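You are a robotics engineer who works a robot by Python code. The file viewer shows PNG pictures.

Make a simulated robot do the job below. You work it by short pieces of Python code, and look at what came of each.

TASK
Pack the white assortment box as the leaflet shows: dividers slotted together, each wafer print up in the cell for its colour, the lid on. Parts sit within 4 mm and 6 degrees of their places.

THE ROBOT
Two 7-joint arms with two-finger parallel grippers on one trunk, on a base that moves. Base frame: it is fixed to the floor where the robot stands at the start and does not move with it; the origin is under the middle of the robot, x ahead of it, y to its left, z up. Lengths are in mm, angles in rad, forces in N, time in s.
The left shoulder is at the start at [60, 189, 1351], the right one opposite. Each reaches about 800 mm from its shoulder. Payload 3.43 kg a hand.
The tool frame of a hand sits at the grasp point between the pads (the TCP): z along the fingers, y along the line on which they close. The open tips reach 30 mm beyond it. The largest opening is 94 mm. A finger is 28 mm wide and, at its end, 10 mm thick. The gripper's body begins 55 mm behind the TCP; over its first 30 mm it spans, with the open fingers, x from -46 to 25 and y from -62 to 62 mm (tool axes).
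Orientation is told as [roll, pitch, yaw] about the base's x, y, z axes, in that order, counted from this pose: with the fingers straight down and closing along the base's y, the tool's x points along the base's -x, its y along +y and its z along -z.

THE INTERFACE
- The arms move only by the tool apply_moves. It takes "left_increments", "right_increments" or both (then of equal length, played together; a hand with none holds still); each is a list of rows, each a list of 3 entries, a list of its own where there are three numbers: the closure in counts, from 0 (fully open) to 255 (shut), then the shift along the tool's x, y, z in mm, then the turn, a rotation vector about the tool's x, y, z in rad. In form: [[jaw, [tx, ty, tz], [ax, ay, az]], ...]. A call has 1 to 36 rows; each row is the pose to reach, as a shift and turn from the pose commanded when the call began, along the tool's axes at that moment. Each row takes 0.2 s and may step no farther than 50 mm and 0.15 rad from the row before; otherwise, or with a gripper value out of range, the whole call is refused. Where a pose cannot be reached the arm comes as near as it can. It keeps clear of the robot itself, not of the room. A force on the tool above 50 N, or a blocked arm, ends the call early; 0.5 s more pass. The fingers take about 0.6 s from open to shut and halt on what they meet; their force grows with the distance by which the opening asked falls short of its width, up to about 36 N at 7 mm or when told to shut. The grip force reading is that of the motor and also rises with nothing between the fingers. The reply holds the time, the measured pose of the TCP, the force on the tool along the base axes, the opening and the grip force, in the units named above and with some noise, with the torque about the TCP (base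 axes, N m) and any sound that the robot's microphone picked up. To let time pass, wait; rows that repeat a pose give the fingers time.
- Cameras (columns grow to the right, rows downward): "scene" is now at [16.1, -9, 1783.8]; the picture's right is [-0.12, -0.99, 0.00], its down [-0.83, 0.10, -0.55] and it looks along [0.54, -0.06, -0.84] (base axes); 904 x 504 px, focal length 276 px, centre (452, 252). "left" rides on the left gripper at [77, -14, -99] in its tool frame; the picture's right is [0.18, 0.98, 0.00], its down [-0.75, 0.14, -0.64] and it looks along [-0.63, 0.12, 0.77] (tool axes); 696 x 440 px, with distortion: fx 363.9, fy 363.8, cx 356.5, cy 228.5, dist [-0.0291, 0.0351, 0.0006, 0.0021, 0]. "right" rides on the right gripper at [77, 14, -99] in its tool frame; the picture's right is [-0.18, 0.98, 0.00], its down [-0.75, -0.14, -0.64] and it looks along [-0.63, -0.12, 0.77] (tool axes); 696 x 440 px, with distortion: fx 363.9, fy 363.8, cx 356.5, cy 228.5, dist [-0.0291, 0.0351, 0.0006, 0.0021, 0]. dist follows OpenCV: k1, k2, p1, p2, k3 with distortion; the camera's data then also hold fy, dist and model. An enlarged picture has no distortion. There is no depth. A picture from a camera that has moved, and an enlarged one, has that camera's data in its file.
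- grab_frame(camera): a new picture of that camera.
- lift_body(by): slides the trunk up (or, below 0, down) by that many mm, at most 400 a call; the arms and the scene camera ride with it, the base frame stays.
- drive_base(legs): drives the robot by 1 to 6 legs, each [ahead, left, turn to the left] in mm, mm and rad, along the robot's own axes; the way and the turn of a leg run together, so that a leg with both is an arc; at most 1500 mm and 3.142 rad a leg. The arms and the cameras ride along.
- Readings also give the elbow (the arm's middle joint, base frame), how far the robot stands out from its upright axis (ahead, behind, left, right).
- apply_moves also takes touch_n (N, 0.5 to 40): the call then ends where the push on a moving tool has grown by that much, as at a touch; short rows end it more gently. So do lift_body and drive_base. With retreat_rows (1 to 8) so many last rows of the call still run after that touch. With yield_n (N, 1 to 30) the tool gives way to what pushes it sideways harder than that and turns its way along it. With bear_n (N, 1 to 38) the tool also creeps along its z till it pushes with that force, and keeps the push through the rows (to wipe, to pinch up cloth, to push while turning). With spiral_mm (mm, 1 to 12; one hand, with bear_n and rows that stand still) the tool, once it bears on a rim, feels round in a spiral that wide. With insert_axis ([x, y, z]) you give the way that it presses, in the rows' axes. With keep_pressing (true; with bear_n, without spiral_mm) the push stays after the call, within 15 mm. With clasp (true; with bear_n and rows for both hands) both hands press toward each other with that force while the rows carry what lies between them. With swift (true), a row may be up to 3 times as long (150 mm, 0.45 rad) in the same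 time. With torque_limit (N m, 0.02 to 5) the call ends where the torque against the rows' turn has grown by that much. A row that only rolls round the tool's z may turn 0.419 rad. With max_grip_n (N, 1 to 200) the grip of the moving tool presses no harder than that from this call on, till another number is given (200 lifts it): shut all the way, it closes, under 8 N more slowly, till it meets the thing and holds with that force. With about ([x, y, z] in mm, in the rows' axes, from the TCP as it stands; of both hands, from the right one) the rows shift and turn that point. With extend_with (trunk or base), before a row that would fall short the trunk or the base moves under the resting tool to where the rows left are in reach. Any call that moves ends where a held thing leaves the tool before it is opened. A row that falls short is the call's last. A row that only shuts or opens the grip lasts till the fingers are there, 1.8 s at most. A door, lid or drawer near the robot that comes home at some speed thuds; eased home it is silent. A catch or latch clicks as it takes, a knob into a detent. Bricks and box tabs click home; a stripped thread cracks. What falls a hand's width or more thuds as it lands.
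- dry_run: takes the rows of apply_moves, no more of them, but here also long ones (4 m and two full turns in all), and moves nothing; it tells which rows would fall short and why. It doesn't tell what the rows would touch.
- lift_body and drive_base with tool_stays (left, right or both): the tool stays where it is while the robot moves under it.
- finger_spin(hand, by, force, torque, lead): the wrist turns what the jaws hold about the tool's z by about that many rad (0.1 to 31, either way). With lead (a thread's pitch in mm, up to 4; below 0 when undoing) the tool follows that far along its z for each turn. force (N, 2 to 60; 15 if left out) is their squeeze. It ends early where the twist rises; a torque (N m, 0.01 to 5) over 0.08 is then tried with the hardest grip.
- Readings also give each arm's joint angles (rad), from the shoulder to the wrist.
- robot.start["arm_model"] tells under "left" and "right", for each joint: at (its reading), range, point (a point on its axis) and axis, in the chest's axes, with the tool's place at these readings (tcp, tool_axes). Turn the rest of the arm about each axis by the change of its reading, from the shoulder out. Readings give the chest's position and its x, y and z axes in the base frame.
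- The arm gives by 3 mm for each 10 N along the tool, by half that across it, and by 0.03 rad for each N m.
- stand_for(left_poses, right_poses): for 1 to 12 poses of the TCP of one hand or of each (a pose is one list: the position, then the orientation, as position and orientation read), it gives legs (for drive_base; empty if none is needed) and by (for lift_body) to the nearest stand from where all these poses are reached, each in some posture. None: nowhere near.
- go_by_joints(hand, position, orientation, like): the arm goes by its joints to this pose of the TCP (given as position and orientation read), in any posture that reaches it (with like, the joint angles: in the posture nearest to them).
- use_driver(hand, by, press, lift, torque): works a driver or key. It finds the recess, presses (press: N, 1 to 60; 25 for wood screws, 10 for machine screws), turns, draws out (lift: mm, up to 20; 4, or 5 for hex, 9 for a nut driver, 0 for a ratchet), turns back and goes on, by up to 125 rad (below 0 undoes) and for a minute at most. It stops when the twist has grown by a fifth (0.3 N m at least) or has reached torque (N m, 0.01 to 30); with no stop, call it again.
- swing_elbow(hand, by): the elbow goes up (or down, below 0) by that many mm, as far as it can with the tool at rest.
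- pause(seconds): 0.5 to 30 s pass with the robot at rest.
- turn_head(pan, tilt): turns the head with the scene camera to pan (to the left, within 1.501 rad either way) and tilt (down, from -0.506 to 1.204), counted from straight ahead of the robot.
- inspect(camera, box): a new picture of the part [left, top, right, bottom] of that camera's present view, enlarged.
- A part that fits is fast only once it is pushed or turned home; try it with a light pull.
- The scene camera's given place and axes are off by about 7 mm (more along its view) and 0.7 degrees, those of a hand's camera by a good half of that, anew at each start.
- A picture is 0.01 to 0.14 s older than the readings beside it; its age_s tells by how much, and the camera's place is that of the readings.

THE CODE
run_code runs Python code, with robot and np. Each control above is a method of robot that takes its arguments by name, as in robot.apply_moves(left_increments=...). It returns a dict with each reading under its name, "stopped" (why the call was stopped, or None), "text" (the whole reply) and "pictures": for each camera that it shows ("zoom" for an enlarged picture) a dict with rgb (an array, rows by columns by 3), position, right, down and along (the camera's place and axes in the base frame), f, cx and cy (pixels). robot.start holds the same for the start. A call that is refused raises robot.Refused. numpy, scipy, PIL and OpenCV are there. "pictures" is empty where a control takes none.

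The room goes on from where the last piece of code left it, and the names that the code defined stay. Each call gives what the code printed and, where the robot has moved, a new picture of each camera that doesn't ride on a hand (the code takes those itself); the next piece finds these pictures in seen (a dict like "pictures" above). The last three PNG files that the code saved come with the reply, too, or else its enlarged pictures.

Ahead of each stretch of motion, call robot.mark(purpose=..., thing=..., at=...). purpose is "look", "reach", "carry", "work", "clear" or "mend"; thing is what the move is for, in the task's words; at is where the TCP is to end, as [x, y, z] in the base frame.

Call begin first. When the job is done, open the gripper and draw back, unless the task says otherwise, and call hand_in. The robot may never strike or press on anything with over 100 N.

Request:
begin()

```text
The code runs in /workdir/runs/start0.
time_s: 0.0
left_position: [335.5, 100.2, 1149.0]
left_orientation: [-0.003, 0.0, 0.0]
left_wrist_force: [0.7, 0.1, -0.5]
left_moment: [0.0, -0.02, 0.01]
left_grip_width: 94.0
left_gripper_force: 0.0
left_joint angles: [-0.312, 0.26, 0.456, 2.108, 0.002, 0.316, 0.309]
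left_elbow: [224.5, 134.2, 1603.4]
right_position: [321.8, -138.0, 1196.3]
right_orientation: [0.001, 0.001, 0.002]
right_wrist_force: [-0.7, 0.2, -0.1]
right_moment: [0.0, 0.0, 0.03]
right_grip_width: 94.1
right_gripper_force: 0.0
right_joint angles: [-0.19, 0.11, 0.363, 2.238, 0.0, 0.431, 0.19]
right_elbow: [178.7, -166.2, 1634.2]
trunk travel left (down, up): [-923.0, 67.0]
robot x, y, heading: [-2.9, 0.3, -0.0]
stands out: [385.0, 230.0, 271.0, 266.0]
chest position: [1.6, 0.1, 1350.5]
chest axes: [[1.0, 0.0, -0.0011], [0.0, 1.0, 0.0001], [0.0011, -0.0001, 1.0]]
head pan, tilt: [-0.117, 0.99]
at 0 s; pictures: scene
```

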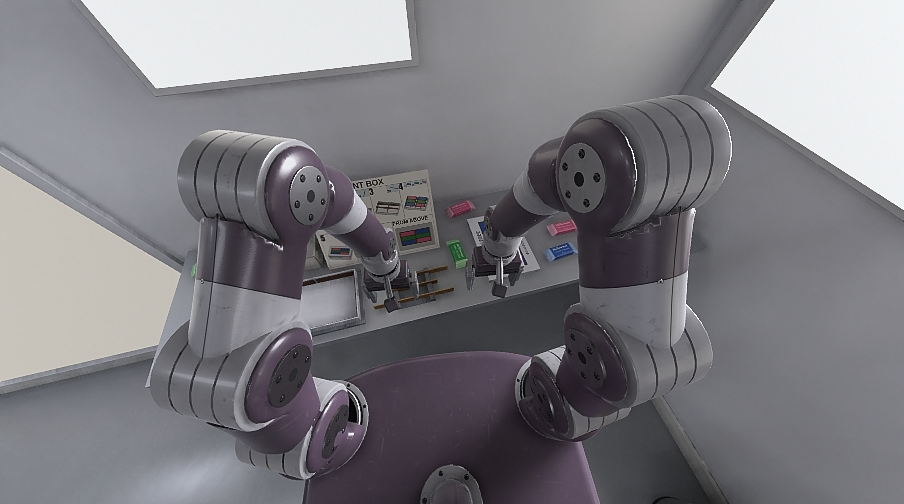

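```python
from PIL import Image
import json
def save(p,name):
    Image.fromarray(np.asarray(p['rgb']).astype(np.uint8)).save(name)
def meta(p): return {k:(np.round(v,4).tolist() if not isinstance(v,str) else v) for k,v in p.items() if k!='rgb'}
r=robot.inspect(camera='scene',box=[280,150,600,350]); z=r['pictures']['zoom']; save(z,'z0.png'); print(meta(z), z['rgb'].shape)
L=robot.grab_frame(camera='left')['pictures']['left']; save(L,'l0.png'); print(meta(L))
R=robot.grab_frame(camera='right')['pictures']['right']; save(R,'r0.png'); print(meta(R))
print(robot.start.keys()); print(robot.start['arm_model'])
```

```text
{'position': [16.1, -9.0, 1783.8], 'right': [-0.1175, -0.9931, 0.0], 'down': [-0.831, 0.0984, -0.5475], 'along': [0.5437, -0.0643, -0.8368], 'f': 694.5, 'cx': 482.2, 'cy': 257.0, 'age_s': 0.041} (504, 904, 3)
{'position': [257.7, 85.6, 1249.3], 'right': [-0.1846, 0.9828, -0.0012], 'down': [0.7532, 0.1423, 0.6422], 'along': [0.6314, 0.1176, -0.7665], 'f': 363.9, 'cx': 356.5, 'cy': 228.5, 'fy': 363.8, 'dist': [-0.0291, 0.0351, 0.0006, 0.0021, 0.0], 'model': 'radial', 'age_s': 0.051}
{'position': [244.7, -124.7, 1297.2], 'right': [0.183, 0.9831, -0.0017], 'down': [0.754, -0.1392, 0.642], 'along': [0.6309, -0.1188, -0.7667], 'f': 363.9, 'cx': 356.5, 'cy': 228.5, 'fy': 363.8, 'dist': [-0.0291, 0.0351, 0.0006, 0.0021, 0.0], 'model': 'radial', 'age_s': 0.029}
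dict_keys(['stopped', 'text', 'time_s', 'left_position', 'left_orientation', 'left_wrist_force', 'left_moment', 'left_grip_width', 'left_gripper_force', 'left_joint angles', 'left_elbow', 'right_position', 'right_orientation', 'right_wrist_force', 'right_moment', 'right_grip_width', 'right_gripper_force', 'right_joint angles', 'right_elbow', 'trunk travel left (down, up)', 'robot x, y, heading', 'stands out', 'chest position', 'chest axes', 'head pan, tilt', 'pictures', 'arm_model'])
{'left': {'at': [-0.31172, 0.26058, 0.45536, 2.10871, 0.00262, 0.31503, 0.3091], 'range': [[-2.25147, 2.25147], [-0.31416, 2.70526], [-0.45379, 1.65806], [0.03491, 2.56563], [-2.86234, 2.86234], [-2.00713, 0.95993], [-3.00197, 3.00197]], 'point': [[58.7, 189.0, -99.6], [58.6, 189.0, 0.4], [97.3, 176.5, 153.9], [221.3, 136.5, 251.0], [278.4, 118.1, 179.7], [333.1, 100.5, 5.0], [333.3, 100.4, -65.0]], 'axis': [[-0.0011, 0.0001, 1.0], [0.3068, 0.9518, 0.0002], [0.3068, 0.9518, 0.0002], [0.3068, 0.9518, 0.0002], [-0.2976, 0.0957, 0.9499], [0.3044, 0.9525, -0.0006], [-0.0026, 0.0015, 1.0]], 'slides': [False, False, False, False, False, False, False], 'tcp': [333.7, 100.2, -200.0], 'tool_axes': [[-1.0, 0.0003, -0.0026], [0.0003, 1.0, -0.0015], [0.0026, -0.0015, -1.0]]}, 'right': {'at': [-0.18954, 0.10996, 0.36268, 2.23804, 0.0, 0.43075, 0.18954], 'range': [[-2.25147, 2.25147], [-0.31416, 2.70526], [-0.45379, 1.65806], [0.03491, 2.56563], [-2.86234, 2.86234], [-2.00713, 0.95993], [-3.00197, 3.00197]], 'point': [[58.7, -188.7, -99.5], [58.6, -188.6, 0.5], [75.5, -185.3, 158.3], [176.7, -165.9, 284.0], [243.2, -153.1, 219.9], [318.8, -138.7, 52.9], [318.9, -138.7, -17.1]], 'axis': [[0.0011, -0.0001, -1.0], [-0.1884, 0.9821, -0.0003], [-0.1884, 0.9821, -0.0003], [-0.1884, 0.9821, -0.0003], [0.4112, 0.0786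, -0.9081], [-0.1884, 0.9821, -0.0003], [0.0012, -0.0001, -1.0]], 'slides': [False, False, False, False, False, False, False], 'tcp': [319.1, -138.7, -152.1], 'tool_axes': [[-1.0, 0.0, -0.0012], [0.0, 1.0, -0.0001], [0.0012, -0.0001, -1.0]]}}
at 0 s; pictures: z0.png, l0.png, r0.png
```

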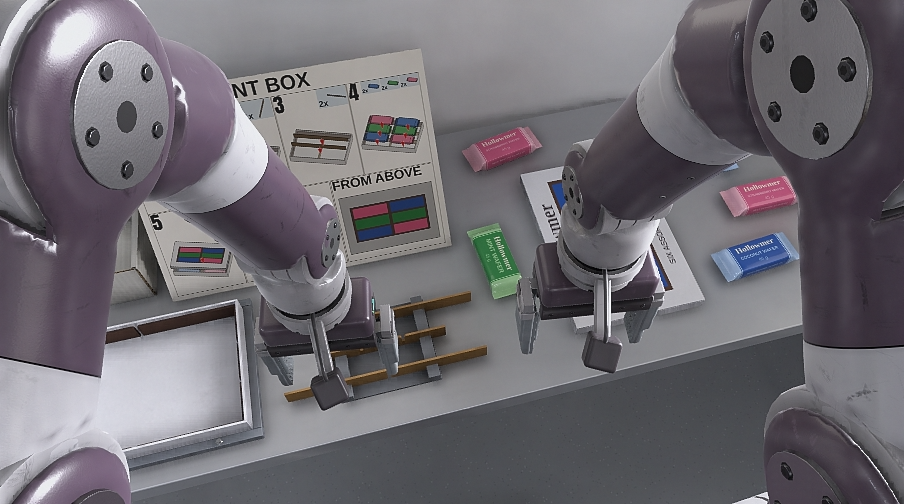

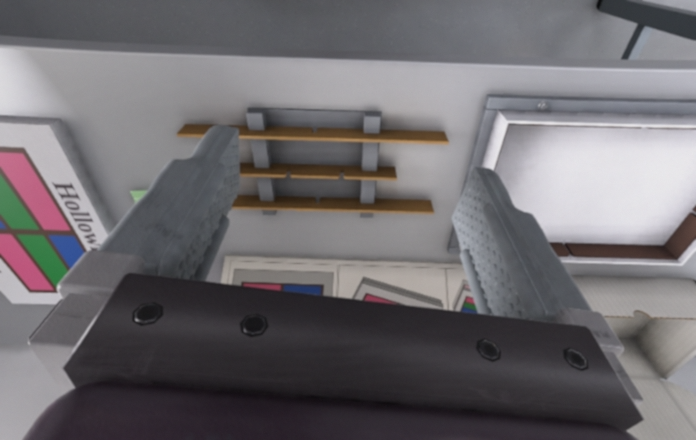

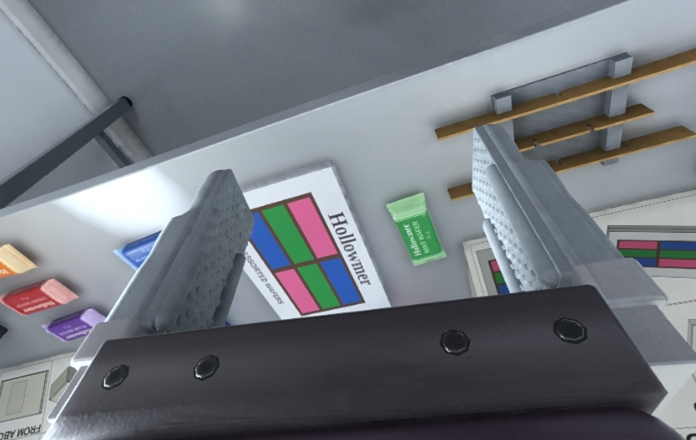

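```python
def zoom(cam,box,name):
    z=robot.inspect(camera=cam,box=box)['pictures']['zoom']; save(z,name); return z
z1=zoom('scene',[340,160,460,260],'z1.png')
z2=zoom('scene',[290,220,390,340],'z2.png')
z3=zoom('scene',[430,180,600,300],'z3.png')
```

```text
at 0 s; pictures: z1.png, z2.png, z3.png
```

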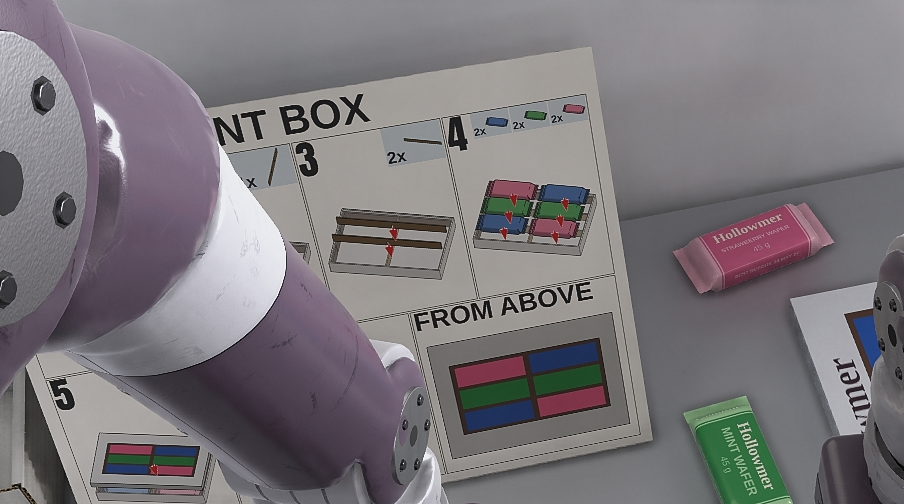

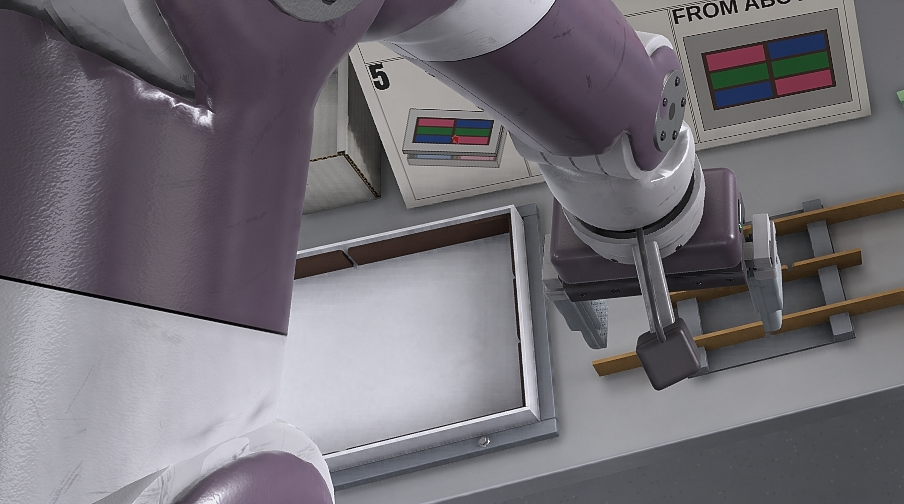

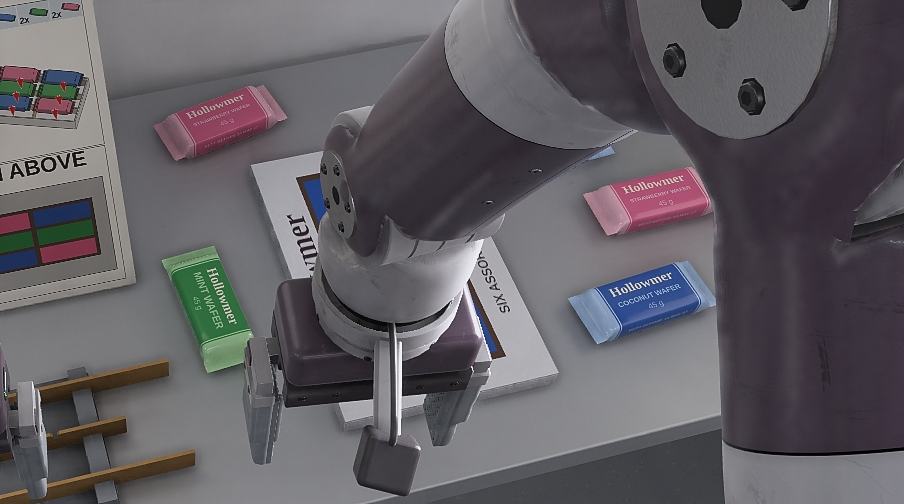

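```python
z4=zoom('left',[160,80,470,240],'z4.png')
z5=zoom('left',[440,70,696,290],'z5.png')
z6=zoom('scene',[130,220,290,400],'z6.png')
print(meta(z4)); print(meta(z5))
```

```text
{'position': [257.7, 85.6, 1249.3], 'right': [-0.1846, 0.9828, -0.0012], 'down': [0.7532, 0.1423, 0.6422], 'along': [0.6314, 0.1176, -0.7665], 'f': 810.7, 'cx': 442.4, 'cy': 374.5, 'age_s': 0.051}
{'position': [257.7, 85.6, 1249.3], 'right': [-0.1846, 0.9828, -0.0012], 'down': [0.7532, 0.1423, 0.6422], 'along': [0.6314, 0.1176, -0.7665], 'f': 725.5, 'cx': -34.5, 'cy': 317.5, 'age_s': 0.051}
at 0 s; pictures: z4.png, z5.png, z6.png
```

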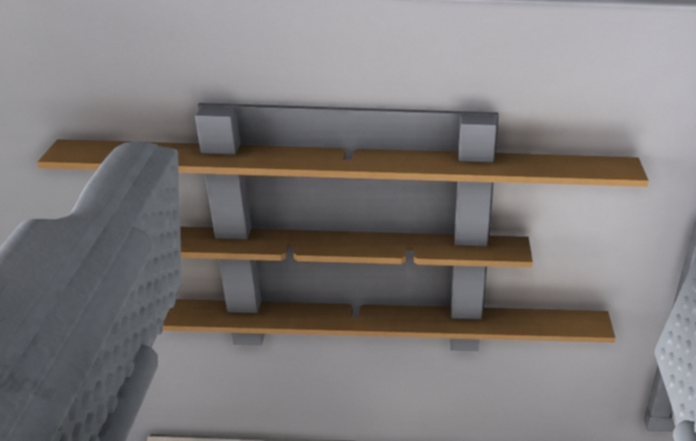

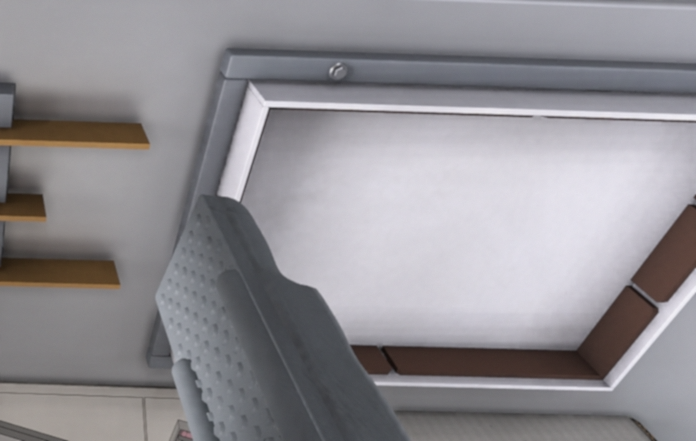

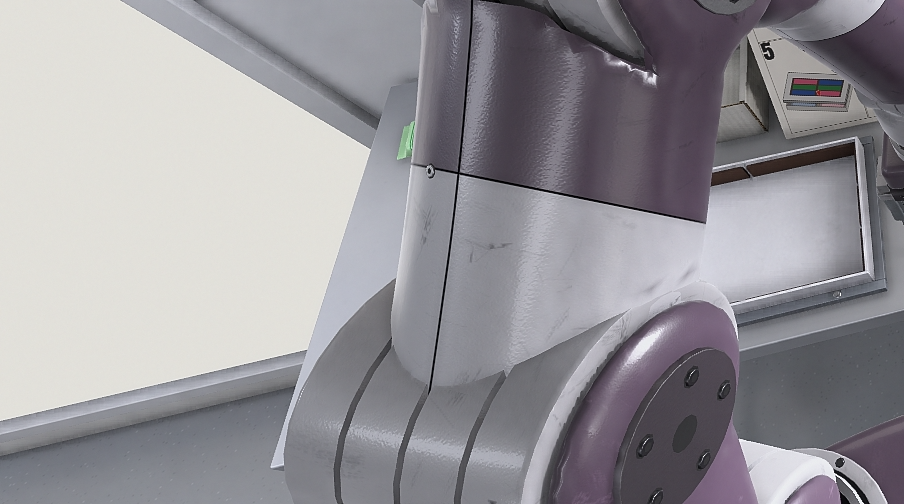

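```python
import cv2
from scipy.spatial.transform import Rotation as Rot
np.set_printoptions(precision=2,suppress=True,linewidth=150)
def ray(p,u,v):
    f=p['f']; fy=p.get('fy',f)
    if p.get('dist') is not None:
        K=np.array([[f,0,p['cx']],[0,fy,p['cy']],[0,0,1]])
        x,y=cv2.undistortPoints(np.array([[[u,v]]],float),K,np.array(p['dist'],float))[0,0]
    else: x,y=(u-p['cx'])/f,(v-p['cy'])/fy
    d=np.array(p['along'])+x*np.array(p['right'])+y*np.array(p['down'])
    return np.array(p['position'],float),d/np.linalg.norm(d)
def onz(p,u,v,z):
    o,d=ray(p,u,v); return o+d*(z-o[2])/d[2]
def tri(*obs):
    A=np.zeros((3,3));b=np.zeros(3);rs=[ray(*o) for o in obs]
    for o,d in rs:
        M=np.eye(3)-np.outer(d,d);A+=M;b+=M@o
    X=np.linalg.solve(A,b)
    return X,[round(float(np.linalg.norm(np.cross(X-o,d))),1) for o,d in rs]
def proj(p,X):
    X=np.atleast_2d(X)-np.array(p['position']); c=np.stack([X@np.array(p['right']),X@np.array(p['down']),X@np.array(p['along'])],1)
    f=p['f']; fy=p.get('fy',f)
    if p.get('dist') is not None:
        K=np.array([[f,0,p['cx']],[0,fy,p['cy']],[0,0,1]])
        return cv2.projectPoints(c,np.zeros(3),np.zeros(3),K,np.array(p['dist'],float))[0][:,0]
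    return np.stack([c[:,0]/c[:,2]*f+p['cx'],c[:,1]/c[:,2]*fy+p['cy']],1)
z7=zoom('right',[420,30,696,230],'z7.png')
z8=zoom('scene',[365,255,465,320],'z8.png')
z9=zoom('right',[0,200,250,440],'z9.png')
```

```text
at 0 s; pictures: z7.png, z8.png, z9.png
```

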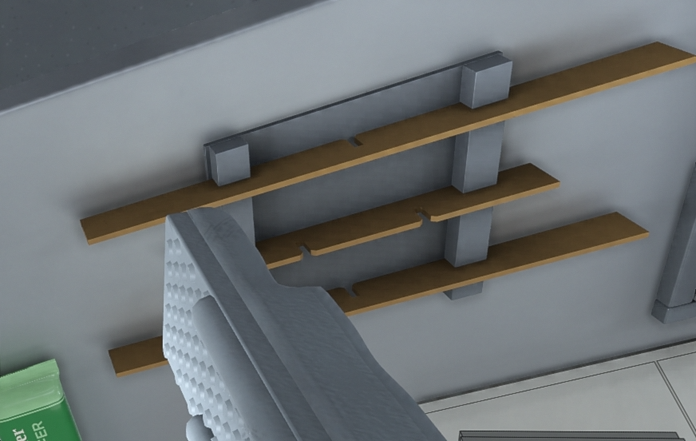

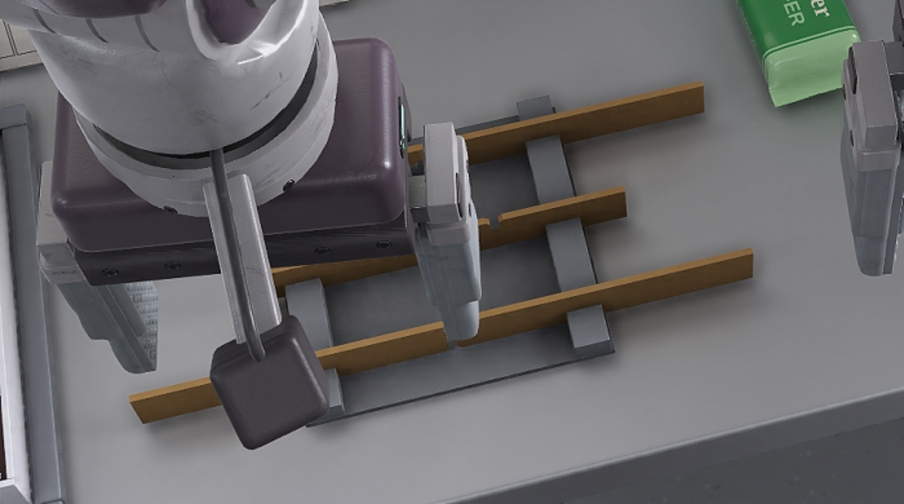

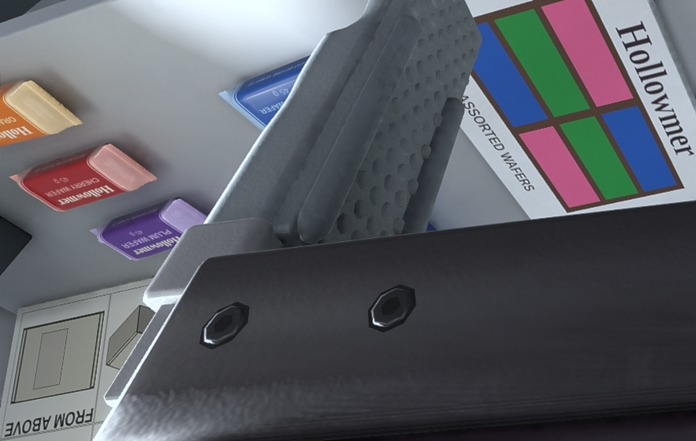

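```python
print('near -y top',tri((z4,39,164),(z7,89,243),(z8,752,251)))
print('near -y top LR',tri((z4,39,164),(z7,89,243)))
print('near -y bot',tri((z4,55,141),(z7,80,221),(z8,753,278)))
print('near -y bot LR',tri((z4,55,141),(z7,80,221)))
print('near +y top',tri((z4,647,182),(z8,130,399)))
print('near +y bot',tri((z4,639,159),(z7,657,41),(z8,143,423)))
print('near +y bot LR',tri((z4,639,159),(z7,657,41)))
print('short +y top',tri((z4,531,263),(z7,559,182)))
print('short +y bot',tri((z4,529,238),(z7,530,163)))
print('far +y top',tri((z4,613,338),(z7,648,232)))
print('far +y bot',tri((z4,609,312),(z7,617,212)))
print('far -y top',tri((z8,703,84),(z7,116,375)))
print('far -y bot',tri((z8,704,112),(z7,108,351)))
print('plate corner',tri((z4,498,113),(z7,501,52)), tri((z4,199,104),(z7,205,145),(z8,614,352)))
print('slots', tri((z4,290,258),(z7,310,257)), tri((z4,410,261),(z7,430,221)))
```

```text
near -y top (array([448.31, -65.57, 903.86]), [4.3, 4.0, 8.1])
near -y top LR (array([453.55, -66.15, 902.66]), [0.2, 0.2])
near -y bot (array([446.67, -66.29, 880.55]), [5.3, 3.8, 8.9])
near -y bot LR (array([452.1 , -67.06, 879.68]), [0.9, 0.9])
near +y top (array([418.13, 220.27, 874.97]), [4.5, 4.5])
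near +y bot (array([408.32, 213.78, 874.03]), [4.0, 2.6, 6.3])
near +y bot LR (array([409.53, 211.  , 879.45]), [0.6, 0.6])
short +y top (array([461.55, 168.16, 905.54]), [0.2, 0.2])
short +y bot (array([462.57, 169.65, 878.81]), [0.4, 0.4])
far +y top (array([498.96, 222.94, 905.68]), [0.0, 0.0])
far +y bot (array([500.97, 225.89, 878.1 ]), [0.2, 0.2])
far -y top (array([524.05, -54.55, 921.4 ]), [5.3, 5.3])
far -y bot (array([523.61, -54.53, 896.6 ]), [5.6, 5.6])
plate corner (array([400.54, 138.47, 879.2 ]), [0.0, 0.0]) (array([418.97,   0.7 , 874.79]), [4.7, 3.3, 8.0])
slots (array([481.96,  50.43, 904.61]), [0.2, 0.2]) (array([471.86, 109.05, 905.28]), [0.1, 0.1])
at 0 s; pictures: none, as the robot has not moved
```

```python
from scipy.optimize import least_squares
r=robot.grab_frame(camera='scene'); print(r['text']); S0=r['pictures']['scene']
def adj(p,rv,t=(0,0,0)):
    q=dict(p); M=np.array([p['right'],p['down'],p['along']],float).T
    M2=M@Rot.from_rotvec(rv).as_matrix()
    q['right'],q['down'],q['along']=M2.T; q['position']=np.array(p['position'])+M@np.array(t); return q
pts=[((453.55,-66.15,904.5),(752,251)),((452.5,-67,879),(753,278)),((409,211,879),(143,423))]
s=least_squares(lambda x: np.concatenate([proj(adj(z8,x),np.array(X))[0]-uv for X,uv in pts]),np.zeros(3))
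print(s.x*57.3,s.fun); SC=s.x
def ortho(p,z,xr,yr,res=1.0,grid=100):
    xs=np.arange(xr[1],xr[0],-res); ys=np.arange(yr[1],yr[0],-res)
    X,Y=np.meshgrid(xs,ys,indexing='ij'); P=np.stack([X.ravel(),Y.ravel(),np.full(X.size,z)],1)
    uv=proj(p,P).astype(np.float32).reshape(len(xs),len(ys),2)
    im=cv2.remap(np.asarray(p['rgb']).astype(np.uint8),uv[...,0],uv[...,1],cv2.INTER_CUBIC)
    if grid:
        for x in range(int(np.ceil(xr[0]/grid))*grid,int(xr[1]),grid):
            v=int(round((xr[1]-x)/res)); cv2.line(im,(0,v),(im.shape[1],v),(255,255,0),1); cv2.putText(im,str(x),(2,v-2),0,0.4,(255,255,0))
        for y in range(int(np.ceil(yr[0]/grid))*grid,int(yr[1]),grid):
            u=int(round((yr[1]-y)/res)); cv2.line(im,(u,0),(u,im.shape[0]),(255,255,0),1); cv2.putText(im,str(y),(u+2,12),0,0.4,(255,255,0))
    return im
zA=robot.inspect(camera='scene',box=[130,100,760,420])['pictures']['zoom']; save(zA,'zA.png')
Image.fromarray(ortho(adj(zA,SC),876,(100,950),(-1200,1100),1.6)).save('o0.png')
a=ortho(L,876,(250,950),(-1200,1100),1.6); b=ortho(R,876,(250,950),(-1200,1100),1.6)
Image.fromarray(np.vstack([a,b])).save('o1.png')
```

```text
taken
[ 0.77 -0.12 -0.88] [-0.88  0.39 -0.45 -0.04  1.22 -0.27]
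at 0 s; pictures: zA.png, o0.png, o1.png
```

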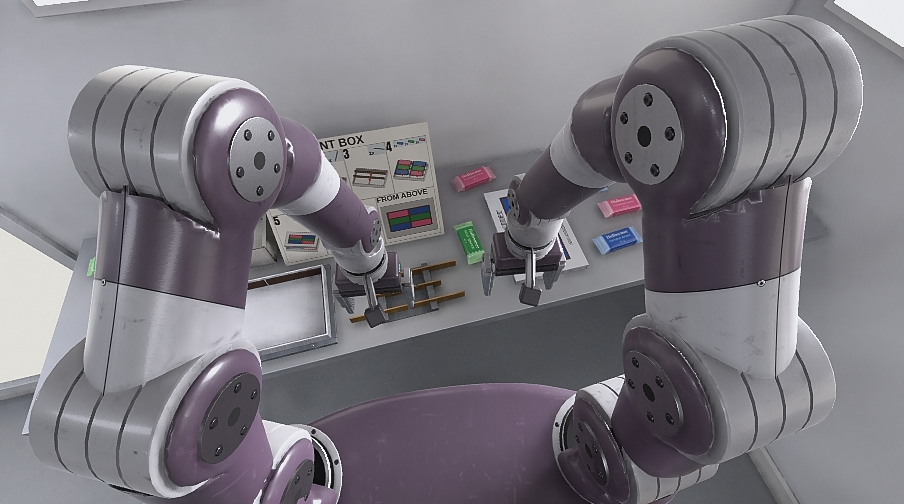

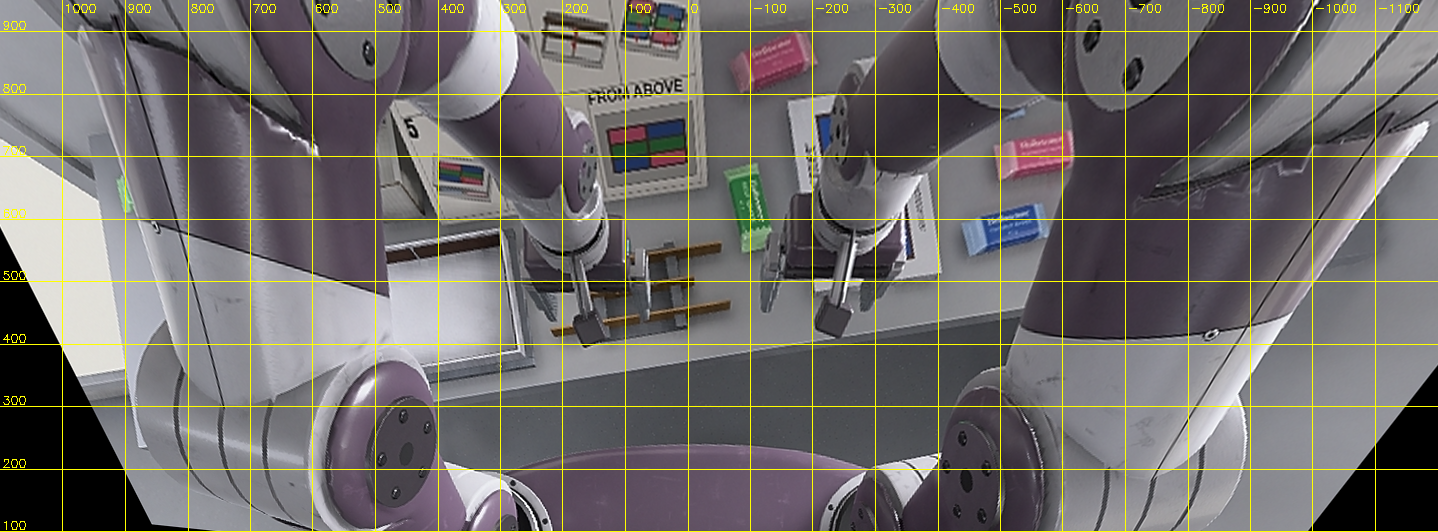

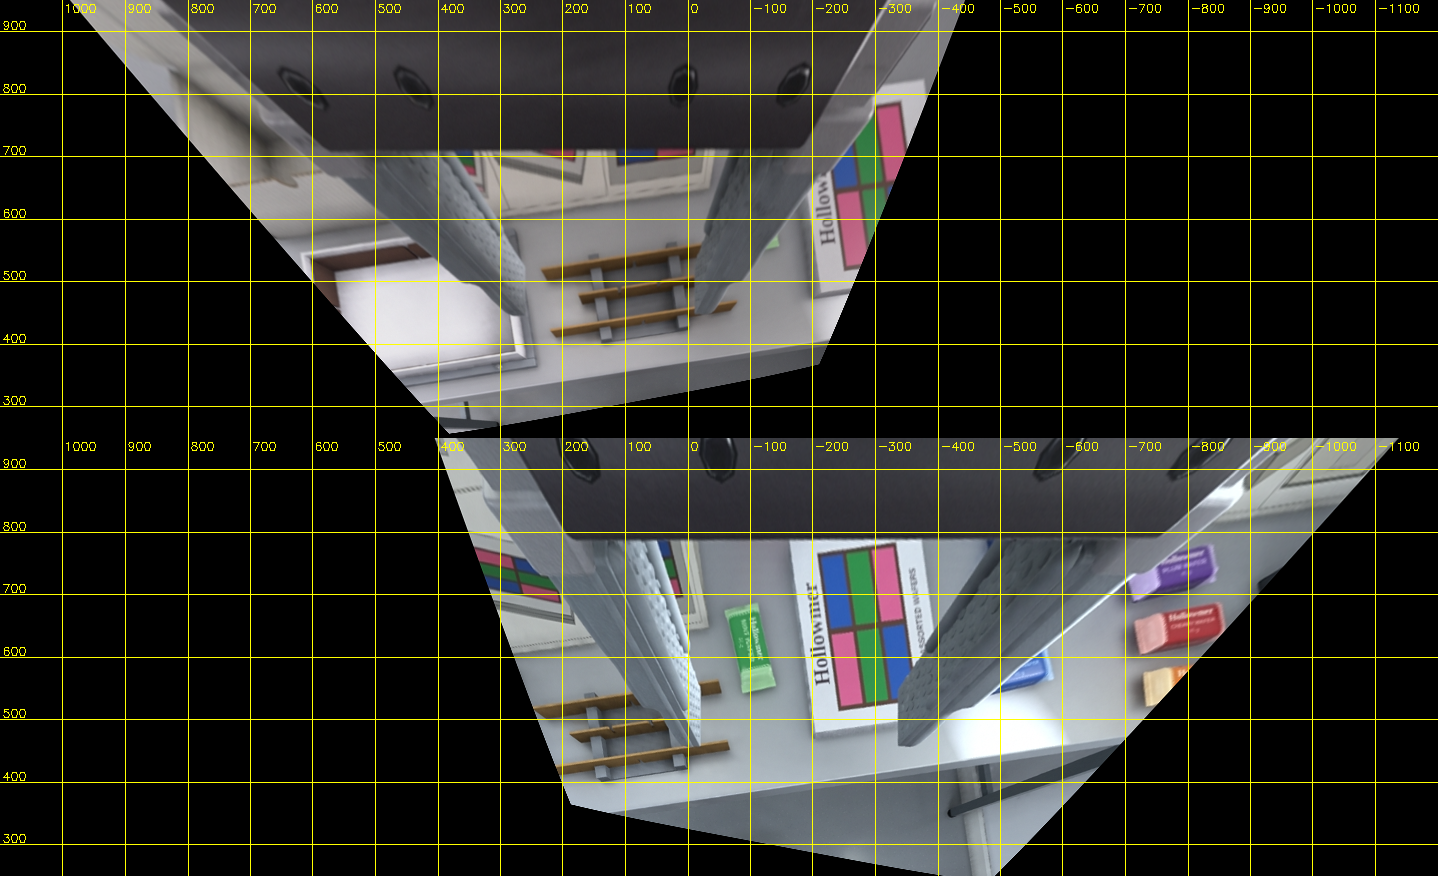

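```python
from scipy.spatial.transform import Slerp
R0=np.diag([-1.,1,-1])
def RR(o): return Rot.from_euler('xyz',o).as_matrix()@R0
def Ryaw(deg): return RR([0,0,np.radians(deg)])
def eul(Rm): return Rot.from_matrix(Rm@R0.T).as_euler('xyz')
def orth(M):
    u,_,v=np.linalg.svd(M); return u@v
MNT={'left':(np.array([77,-14.4,-99.]),orth(np.array([[0.1838,0.983,0],[-0.7536,0.1408,-0.6421],[-0.6312,0.118,0.7666]]).T)),
     'right':(np.array([77,14.4,-99.]),orth(np.array([[-0.1838,0.983,0],[-0.7536,-0.1408,-0.6421],[-0.6312,-0.118,0.7666]]).T))}
def tool_from_cam(h,p):
    C=orth(np.array([p['right'],p['down'],p['along']],float).T); Rt=C@MNT[h][1].T
    return np.array(p['position'])-Rt@MNT[h][0],Rt
last=robot.start; JAW={'left':0,'right':0}; LOG=[]
def jaw(mm): return int(round(np.clip((94-mm)/94*255,0,255)))
def snap(h):
    p=robot.grab_frame(camera=h)['pictures'][h]
    if h!='scene': LOG.append((h,tool_from_cam(h,p),np.array(last[h+'_position']),RR(last[h+'_orientation'])))
    return p
def pose(h): return tool_from_cam(h,snap(h))
def rel(P0,Rm0,P,Rm): return (Rm0.T@(np.array(P)-P0)).round(3).tolist(), Rot.from_matrix(Rm0.T@Rm).as_rotvec().round(5).tolist()
def show(r,hs=('left','right')):
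    print('t',r['time_s'],'stopped:',r['stopped'])
    for h in hs:
        P,Rm=pose(h)
        print(' ',h,r[h+'_position'],'cam:',P,np.degrees(eul(Rm)),'F',r[h+'_wrist_force'],'M',r[h+'_moment'],'w',r[h+'_grip_width'],'gf',r[h+'_gripper_force'])
    known=('time_s','left_','right_','trunk travel','robot x','stands out','chest ','head pan')
    for l in r['text'].split('\n'):
        if l.strip() and not l.startswith(known): print('  >',l)
def curve(pts,rad=60):
    """polyline with rounded corners, densely sampled"""
    pts=[np.array(p,float) for p in pts]; out=[pts[0]]
    for i in range(1,len(pts)-1):
        a,b,c=pts[i-1],pts[i],pts[i+1]; la,lc=np.linalg.norm(b-a),np.linalg.norm(c-b)
        ra,rc=min(rad,la*0.5),min(rad,lc*0.5)
        p0=b+(a-b)/max(la,1e-9)*ra; p2=b+(c-b)/max(lc,1e-9)*rc
        out+= [(1-t)**2*p0+2*t*(1-t)*b+t*t*p2 for t in np.linspace(0,1,12)]
    out.append(pts[-1]); out=np.array(out)
    s=np.r_[0,np.cumsum(np.linalg.norm(np.diff(out,axis=0),axis=1)+1e-9)]
    return out,s
def ease(t,a=0.25):
    t=np.clip(t,0,1); v=1/(1-a)
    return np.where(t<a,v*t*t/(2*a),np.where(t>1-a,1-v*(1-t)**2/(2*a),v*(t-a/2)))
def plan(h,P,Rm=None,via=(),j=None,v=40,n=None,rw=(0,1),jw=(0,1),rad=60,start=None,hold=0):
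    P0,Rm0=start or pose(h); Rm=Rm0 if Rm is None else Rm
    c,s=curve([P0,*via,P],rad); rv=Rot.from_matrix(Rm0.T@Rm).as_rotvec(); ang=np.linalg.norm(rv)
    if n is None: n=int(max(2,np.ceil(s[-1]/v/0.75),np.ceil(ang/0.145/0.85/(rw[1]-rw[0]))))
    j0=JAW[h]; j1=j0 if j is None else j; rows=[]
    for k in range(1,n+1):
        t=k/n; d=ease(t)*s[-1]; Pk=np.array([np.interp(d,s,c[:,i]) for i in range(3)])
        e=float(ease((t-rw[0])/(rw[1]-rw[0]),0.15)); ej=float(np.clip((t-jw[0])/(jw[1]-jw[0]),0,1))
        rows.append([int(round(j0+(j1-j0)*ej)),(Rm0.T@(Pk-P0)).round(3).tolist(),(rv*e).round(5).tolist()])
    return rows+[rows[-1]]*hold
def run(left=None,right=None,quiet=False,**kw):
    global last
    a={}
    if left and right:
        n=max(len(left),len(right)); left=left+[left[-1]]*(n-len(left)); right=right+[right[-1]]*(n-len(right))
    if left: a['left_increments']=left
    if right: a['right_increments']=right
    last=robot.apply_moves(**a,**kw)
    if left: JAW['left']=left[-1][0]
    if right: JAW['right']=right[-1][0]
    if not quiet: show(last,[h for h,x in (('left',left),('right',right)) if x])
    return last
def go(h,*a,opts={},**k): return run(**{h:plan(h,*a,**k)},**opts)
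def grip(h,j,**kw): return run(**{h:[[j,[0,0,0],[0,0,0]]]},**kw)
def dry(h,poses):
    P0,Rm0=pose(h); rows=[[JAW[h],*rel(P0,Rm0,P,Rm)] for P,Rm in poses]
    print(robot.dry_run(**{h+'_increments':rows})['text'])
print(pose('left'),pose('right'))
dry('left',[((477,80,985),Ryaw(99)),((477,80,917),Ryaw(99)),((477,80,985),Ryaw(99)),((455,420,990),Ryaw(8)),((455,420,915),Ryaw(8)),((522,120,917),Ryaw(99)),((485,460,917),Ryaw(98))])
zoom('scene',[300,262,370,302],'z1.png');
```

```text
(array([ 334.73,   99.95, 1150.31]), array([[-1., -0.,  0.],
       [-0.,  1., -0.],
       [-0., -0., -1.]])) (array([ 321.66, -139.2 , 1198.19]), array([[-1., -0., -0.],
       [-0.,  1., -0.],
       [ 0., -0., -1.]]))
every row is in reach
at 0 s; pictures: scene, z1.png
```

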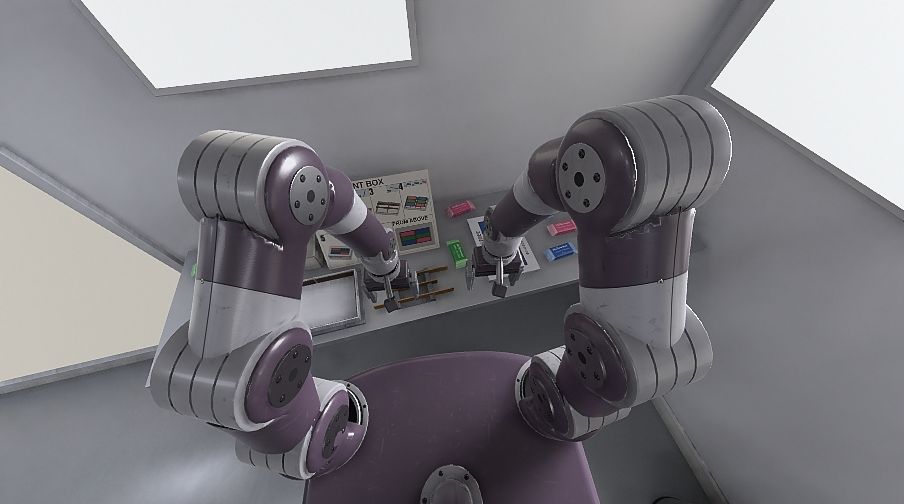

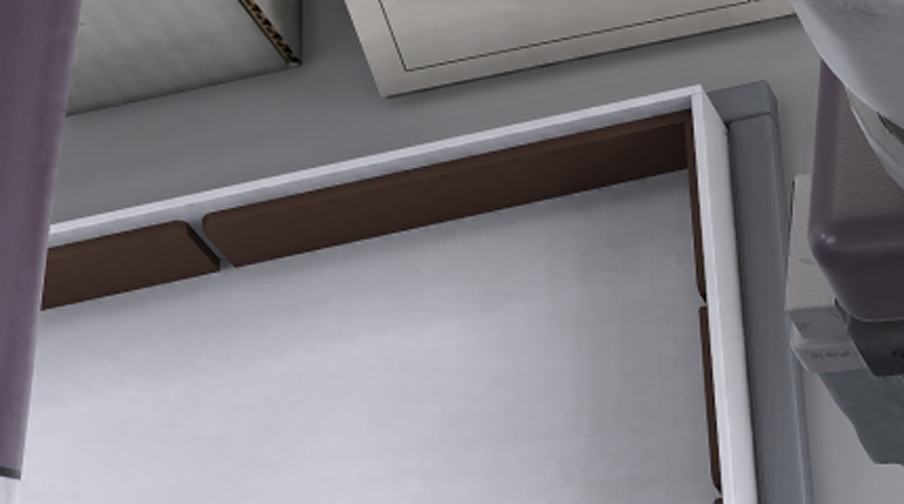

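```python
zb0=zoom('scene',[300,262,370,302],'z1.png'); zb1=zoom('scene',[300,296,370,336],'z1.png')
robot.mark(purpose='reach',thing='short divider',at=[477,80,917])
go('left',(477,80,985),Ryaw(99.3),j=jaw(34))
L1=snap('left'); save(L1,'l1.png')
za=zoom('left',[180,40,530,262],'z1.png')
zb=zoom('scene',[290,150,470,330],'z2.png')
```

```text
t 4.0 stopped: None
  left [476.2, 79.3, 984.5] cam: [477.46  80.77 985.29] [-0.23 -0.11 99.18] F [0.7, -0.2, -0.9] M [0.01, 0.0, 0.03] w 34.3 gf 0.0
  > left joints allow a turn about the tool's z of: [4.887, -0.873]
at 4 s; pictures: scene, l1.png, z1.png, z2.png
```

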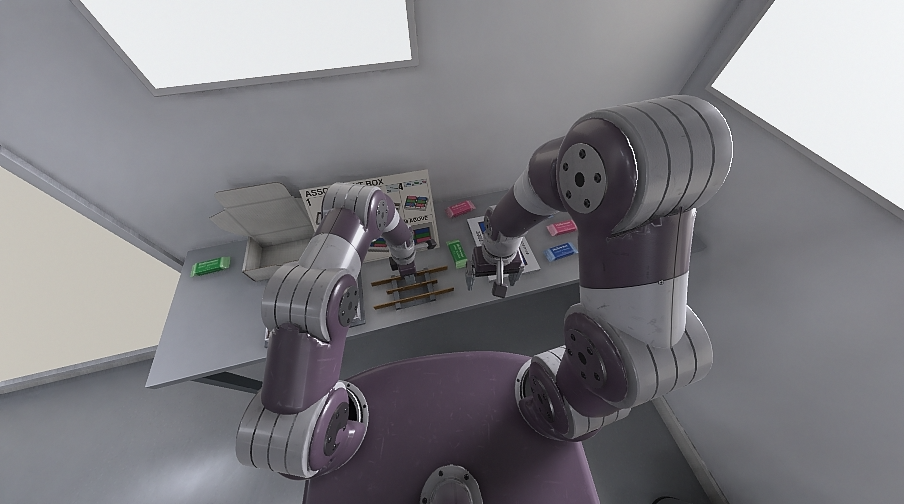

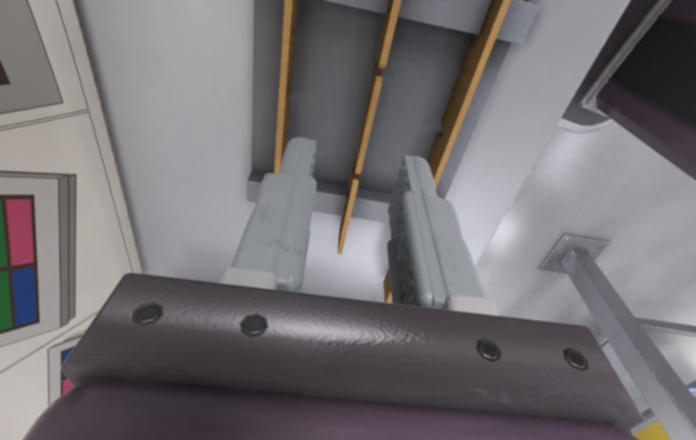

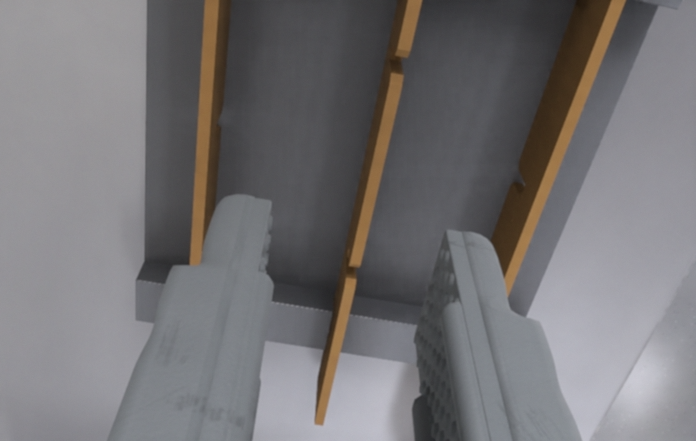

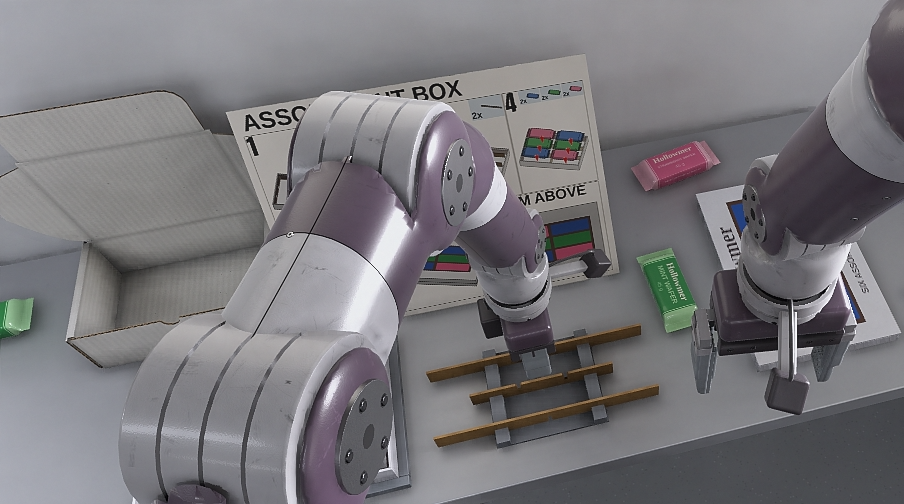

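```python
zc=zoom('left',[250,120,470,260],'z1.png')
zd=zoom('left',[330,0,550,139],'z2.png')
ze=zoom('scene',[365,258,465,314],'z3.png')
zg=robot.inspect(camera='scene',box=[170,240,260,290])['pictures']['zoom']
for uv in [(320,423),(353,272),(399,65)]: print(onz(za,*uv,905))
print(tri((za,320,423),(z4,531,263)),tri((za,353,272),(z4,410,261)),tri((za,399,65),(z4,290,258)))
```

```text
[456.48 173.27 905.  ]
[466.41 111.93 905.  ]
[475.65  53.72 905.  ]
(array([458.21, 166.81, 911.79]), [0.1, 0.1]) (array([467.88, 108.41, 911.5 ]), [0.3, 0.3]) (array([476.7 ,  51.49, 912.48]), [0.3, 0.3])
at 4 s; pictures: z1.png, z2.png, z3.png
```

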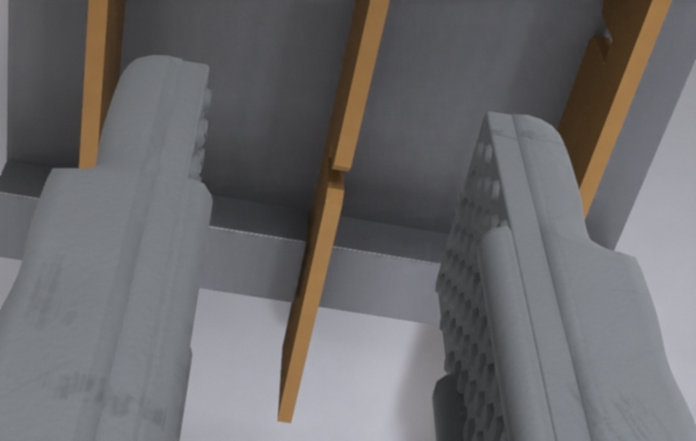

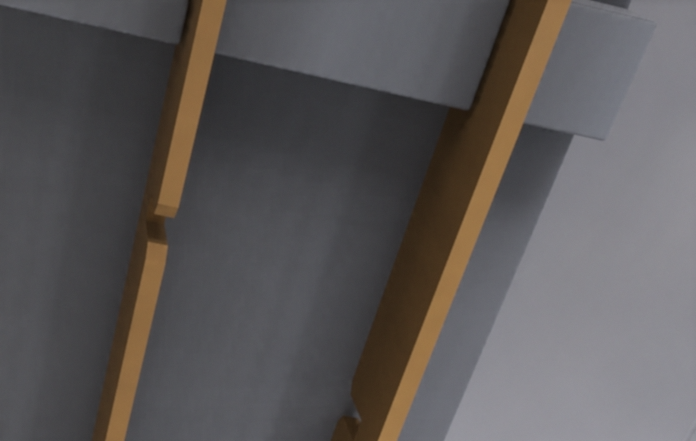

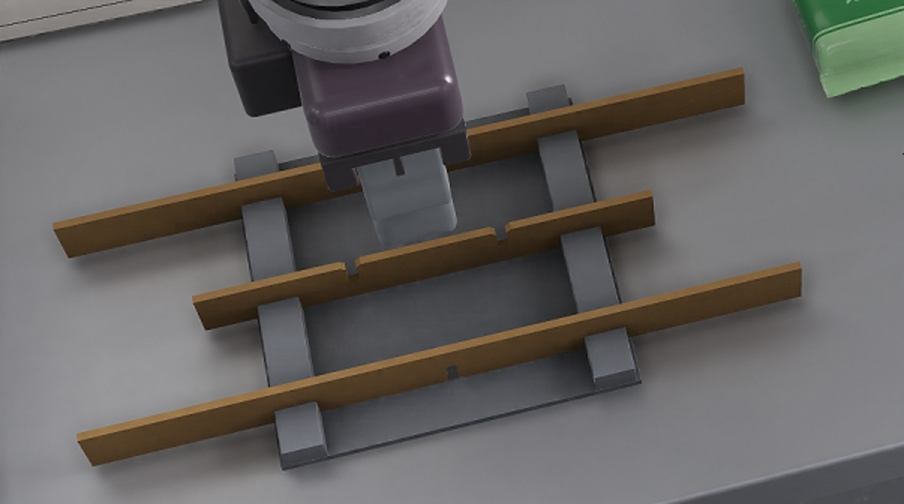

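```python
OBS=[]   # (cam, pic, name, u, v, sigma_px)
def add(cam,p,d,s=1.5):
    for k,uv in d.items(): OBS.append((cam,p,k,uv[0],uv[1],s))
add('scene',ze,dict(fPt=(54,226),fPb=(70,257),fMt=(743,70),fMb=(744,104),sPt=(193,298),sPb=(206,329),sMt=(652,192),sMb=(655,224),s2=(350,263),s1=(500,228),nPt=(78,436),nPb=(94,465),nMt=(800,264),nMb=(801,295),nS=(452,367),pP=(282,467),pM=(640,381),b1=(634,372),b2=(595,380),b3=(322,445),b4=(281,454)))
add('left',z4,dict(nMt=(39,164),nMb=(55,141),nPt=(647,182),nPb=(639,159),sPt=(531,263),sPb=(529,238),fPt=(613,338),fPb=(609,312),pP=(498,113),pM=(199,104),s1=(290,258),s2=(410,261),nS=(349,159),b1=(196,118),b2=(230,119),b3=(463,127),b4=(497,128)))
add('right',z7,dict(nMt=(89,243),nMb=(80,221),nPb=(657,41),sPt=(559,182),sPb=(530,163),fPt=(648,232),fPb=(617,212),fMt=(116,375),fMb=(108,351),pP=(501,52),pM=(205,145),s1=(310,257),s2=(430,221),nS=(358,144),b1=(215,154),b2=(248,143),b3=(475,72),b4=(512,60)))
add('left',zc,dict(sPt=(285,421),s2=(339,175)))
add('left',zd,dict(s1=(163,225),b1=(654,21),b2=(604,139)))
# tool-fixed: (cam,pic,kind,sx,sy,opening,u,v,sig)
TOBS=[('left',zc,'tip',1,-1,34.1,208,65,2),('left',zc,'tip',1,1,34.1,488,112,2),('left',zc,'tip',-1,1,34.1,437,288,3),
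('left',z4,'tip',1,-1,94,178,151,2),('left',z5,'tip',1,1,94,203,195,2),('left',z5,'tip',-1,1,94,157,294,3),
('right',z7,'tip',1,1,94,166,216,2),('right',z7,'tip',-1,1,94,164,355,4),('right',R,'tip',1,-1,94,232,170,1.5)]
TOBS+=[('left',L,'sa',1,-1,0,147,313,1),('left',L,'sb',1,-1,0,254,325,1),('left',L,'sb',1,1,0,489,349,1),('left',L,'sa',1,1,0,576,358,1),
('right',R,'sa',1,-1,0,115,376,1),('right',R,'sb',1,-1,0,205,367,1),('right',R,'sb',1,1,0,454,342,1),('right',R,'sa',1,1,0,570,330,1)]
CAL={c:np.zeros(6) for c in ('left','right','scene')}; PT={}
def cal(c,p): return adj(p,CAL[c][:3],CAL[c][3:])
def toolpic(c,p):
    q=dict(p); q['position']=MNT[c][0]; q['right'],q['down'],q['along']=MNT[c][1].T; return q
LEVEL=[['fPt','fMt','sPt','sMt','s1','s2','nPt','nMt'],['fPb','fMb','sPb','sMb','nPb','nMb'],['b1','b2','b3','b4']]
ZFIX={}
def ba(verbose=True):
    global TP
    names=sorted({o[2] for o in OBS}); ix={n:i for i,n in enumerate(names)}; cs=list(CAL)
    for n in names:
        if n not in PT:
            o=[o for o in OBS if o[2]==n][0]; PT[n]=onz(cal(o[0],o[1]),o[3],o[4],900)
    x0=np.r_[np.concatenate([CAL[c] for c in cs]),[10,30,0.5,25,-55,45,22],np.concatenate([PT[n] for n in names])]
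    groups={}
    for i,o in enumerate(OBS): groups.setdefault(id(o[1]),[]).append(i)
    def res(x):
        C={c:x[6*i:6*i+6] for i,c in enumerate(cs)}; tp=x[18:25]; X=x[25:].reshape(-1,3); ro=np.zeros((len(OBS),2)); out=[]
        for g in groups.values():
            c,p=OBS[g[0]][:2]; uv=proj(adj(p,C[c][:3],C[c][3:]),X[[ix[OBS[i][2]] for i in g]])
            ro[g]=(uv-np.array([OBS[i][3:5] for i in g]))/np.array([OBS[i][5] for i in g])[:,None]
        out.append(ro.ravel())
        for c,p,k,sx,sy,w,u,v,sg in TOBS:
            Q={'tip':(sx*tp[0],sy*(w/2+tp[2]),tp[1]),'sa':(tp[3],sy*tp[5],tp[4]),'sb':(tp[3],sy*tp[6],tp[4])}[k]
            out.append((proj(adj(toolpic(c,p),C[c][:3],C[c][3:]),np.array(Q))[0]-(u,v))/sg)
        for c in cs: out.append(C[c]/(np.r_[[0.012]*3,5,5,8] if c=='scene' else np.r_[[0.006]*3,2.5,2.5,4]))
        out.append([(tp[1]-30)/0.7,(tp[2]-0.5)/0.7])
        for g in LEVEL:
            z=X[[ix[n] for n in g if n in ix],2]; out.append((z-z.mean())/0.2)
        for n,(z,sg) in ZFIX.items(): out.append([(X[ix[n],2]-z)/sg])
        return np.concatenate(out)
    s=least_squares(res,x0,loss='soft_l1',f_scale=1.5,x_scale='jac')
    sd=np.sqrt(np.diag(np.linalg.pinv(s.jac.T@s.jac)))
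    for i,c in enumerate(cs):
        CAL[c]=s.x[6*i:6*i+6]; print(c,np.degrees(CAL[c][:3]),CAL[c][3:],'+-',np.degrees(sd[6*i:6*i+3]),sd[6*i+3:6*i+6])
    TP=s.x[18:25]; print('tool',TP)
    for n in names:
        PT[n]=s.x[25+3*ix[n]:28+3*ix[n]]
        if verbose is True or (verbose and n in verbose): print(n,PT[n],sd[25+3*ix[n]:28+3*ix[n]])
    rr=s.fun[:2*(len(OBS)+len(TOBS))].reshape(-1,2); print('rms',np.sqrt((rr**2).mean()))
    for o,e in zip(OBS+TOBS,rr):
        if np.abs(e).max()>1.8: print('  out',o[0],o[2:],e)
ba()
```

```text
left [ 0.44 -0.15  0.28] [ 1.17 -0.28 -3.67] +- [0.2  0.1  0.11] [0.33 0.68 1.17]
right [0.25 0.06 0.05] [ 1.04 -2.31  0.43] +- [0.18 0.1  0.11] [0.29 0.65 1.15]
scene [ 0.31 -0.01 -0.48] [-1.21 -1.63  6.12] +- [0.27 0.25 0.16] [4.24 4.44 2.69]
tool [ 14.05  29.93   0.92  23.95 -63.28  39.86  21.87]
b1 [416.54   2.2  892.77] [0.57 0.44 1.36]
b2 [413.98  17.88 892.81] [0.56 0.42 1.36]
b3 [399.14 121.79 892.75] [0.7  0.54 1.37]
b4 [396.84 137.31 892.77] [0.68 0.54 1.37]
fMb [534.8  -52.46 882.17] [1.14 0.79 1.93]
fMt [536.69 -52.42 906.25] [0.88 0.77 1.58]
fPb [493.98 223.03 882.17] [0.99 0.9  1.93]
fPt [494.94 223.04 906.24] [0.75 0.73 1.58]
nMb [445.61 -66.18 882.19] [0.87 0.71 1.93]
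nMt [446.95 -65.48 906.26] [0.71 0.66 1.58]
nPb [404.39 209.75 882.16] [0.78 0.85 1.92]
nPt [405.72 209.99 906.25] [0.74 0.71 1.58]
nS [424.65  72.11 893.19] [1.04 0.65 2.41]
pM [416.27   0.39 880.71] [1.05 0.56 2.44]
pP [396.14 138.63 880.44] [0.93 0.76 2.26]
s1 [475.67  49.38 906.26] [0.35 0.47 1.58]
s2 [466.93 108.   906.18] [0.36 0.56 1.57]
sMb [483.19 -10.97 882.17] [1.06 0.8  1.93]
sMt [485.05 -10.88 906.25] [0.85 0.78 1.58]
sPb [456.46 168.26 882.16] [0.86 0.73 1.93]
sPt [457.71 168.87 906.31] [0.43 0.62 1.58]
rms 0.657657250905844
  out scene ('b1', 634, 372, 1.5) [-0.02 -2.06]
  out left ('sPt', 285, 421, 1.5) [ 0.34 -2.29]
  out left ('s2', 339, 175, 1.5) [-0.03  1.81]
  out left ('tip', -1, 1, 94, 157, 294, 3) [-0.56  1.98]
at 4 s; pictures: none, as the robot has not moved
```

```python
robot.mark(purpose='reach',thing='short divider',at=[471.3,78.8,919])
go('left',(471.3,78.8,919),Ryaw(98.6),via=[(471.3,78.8,950)],j=jaw(22),v=20)
za=zoom('left',[230,0,580,222],'z1.png')
for n in ['s1']: print(proj(cal('left',za),PT[n]))
```

```text
t 5.6 stopped: None
  left [472.3, 77.0, 917.2] cam: [472.06  77.39 920.23] [-0.   -0.02 98.67] F [0.1, 0.3, 0.0] M [0.01, 0.02, 0.03] w 21.2 gf 0.1
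  > left joints allow a turn about the tool's z of: [4.887, -1.047]
[[281.43 264.45]]
at 6 s; pictures: scene, z1.png
```

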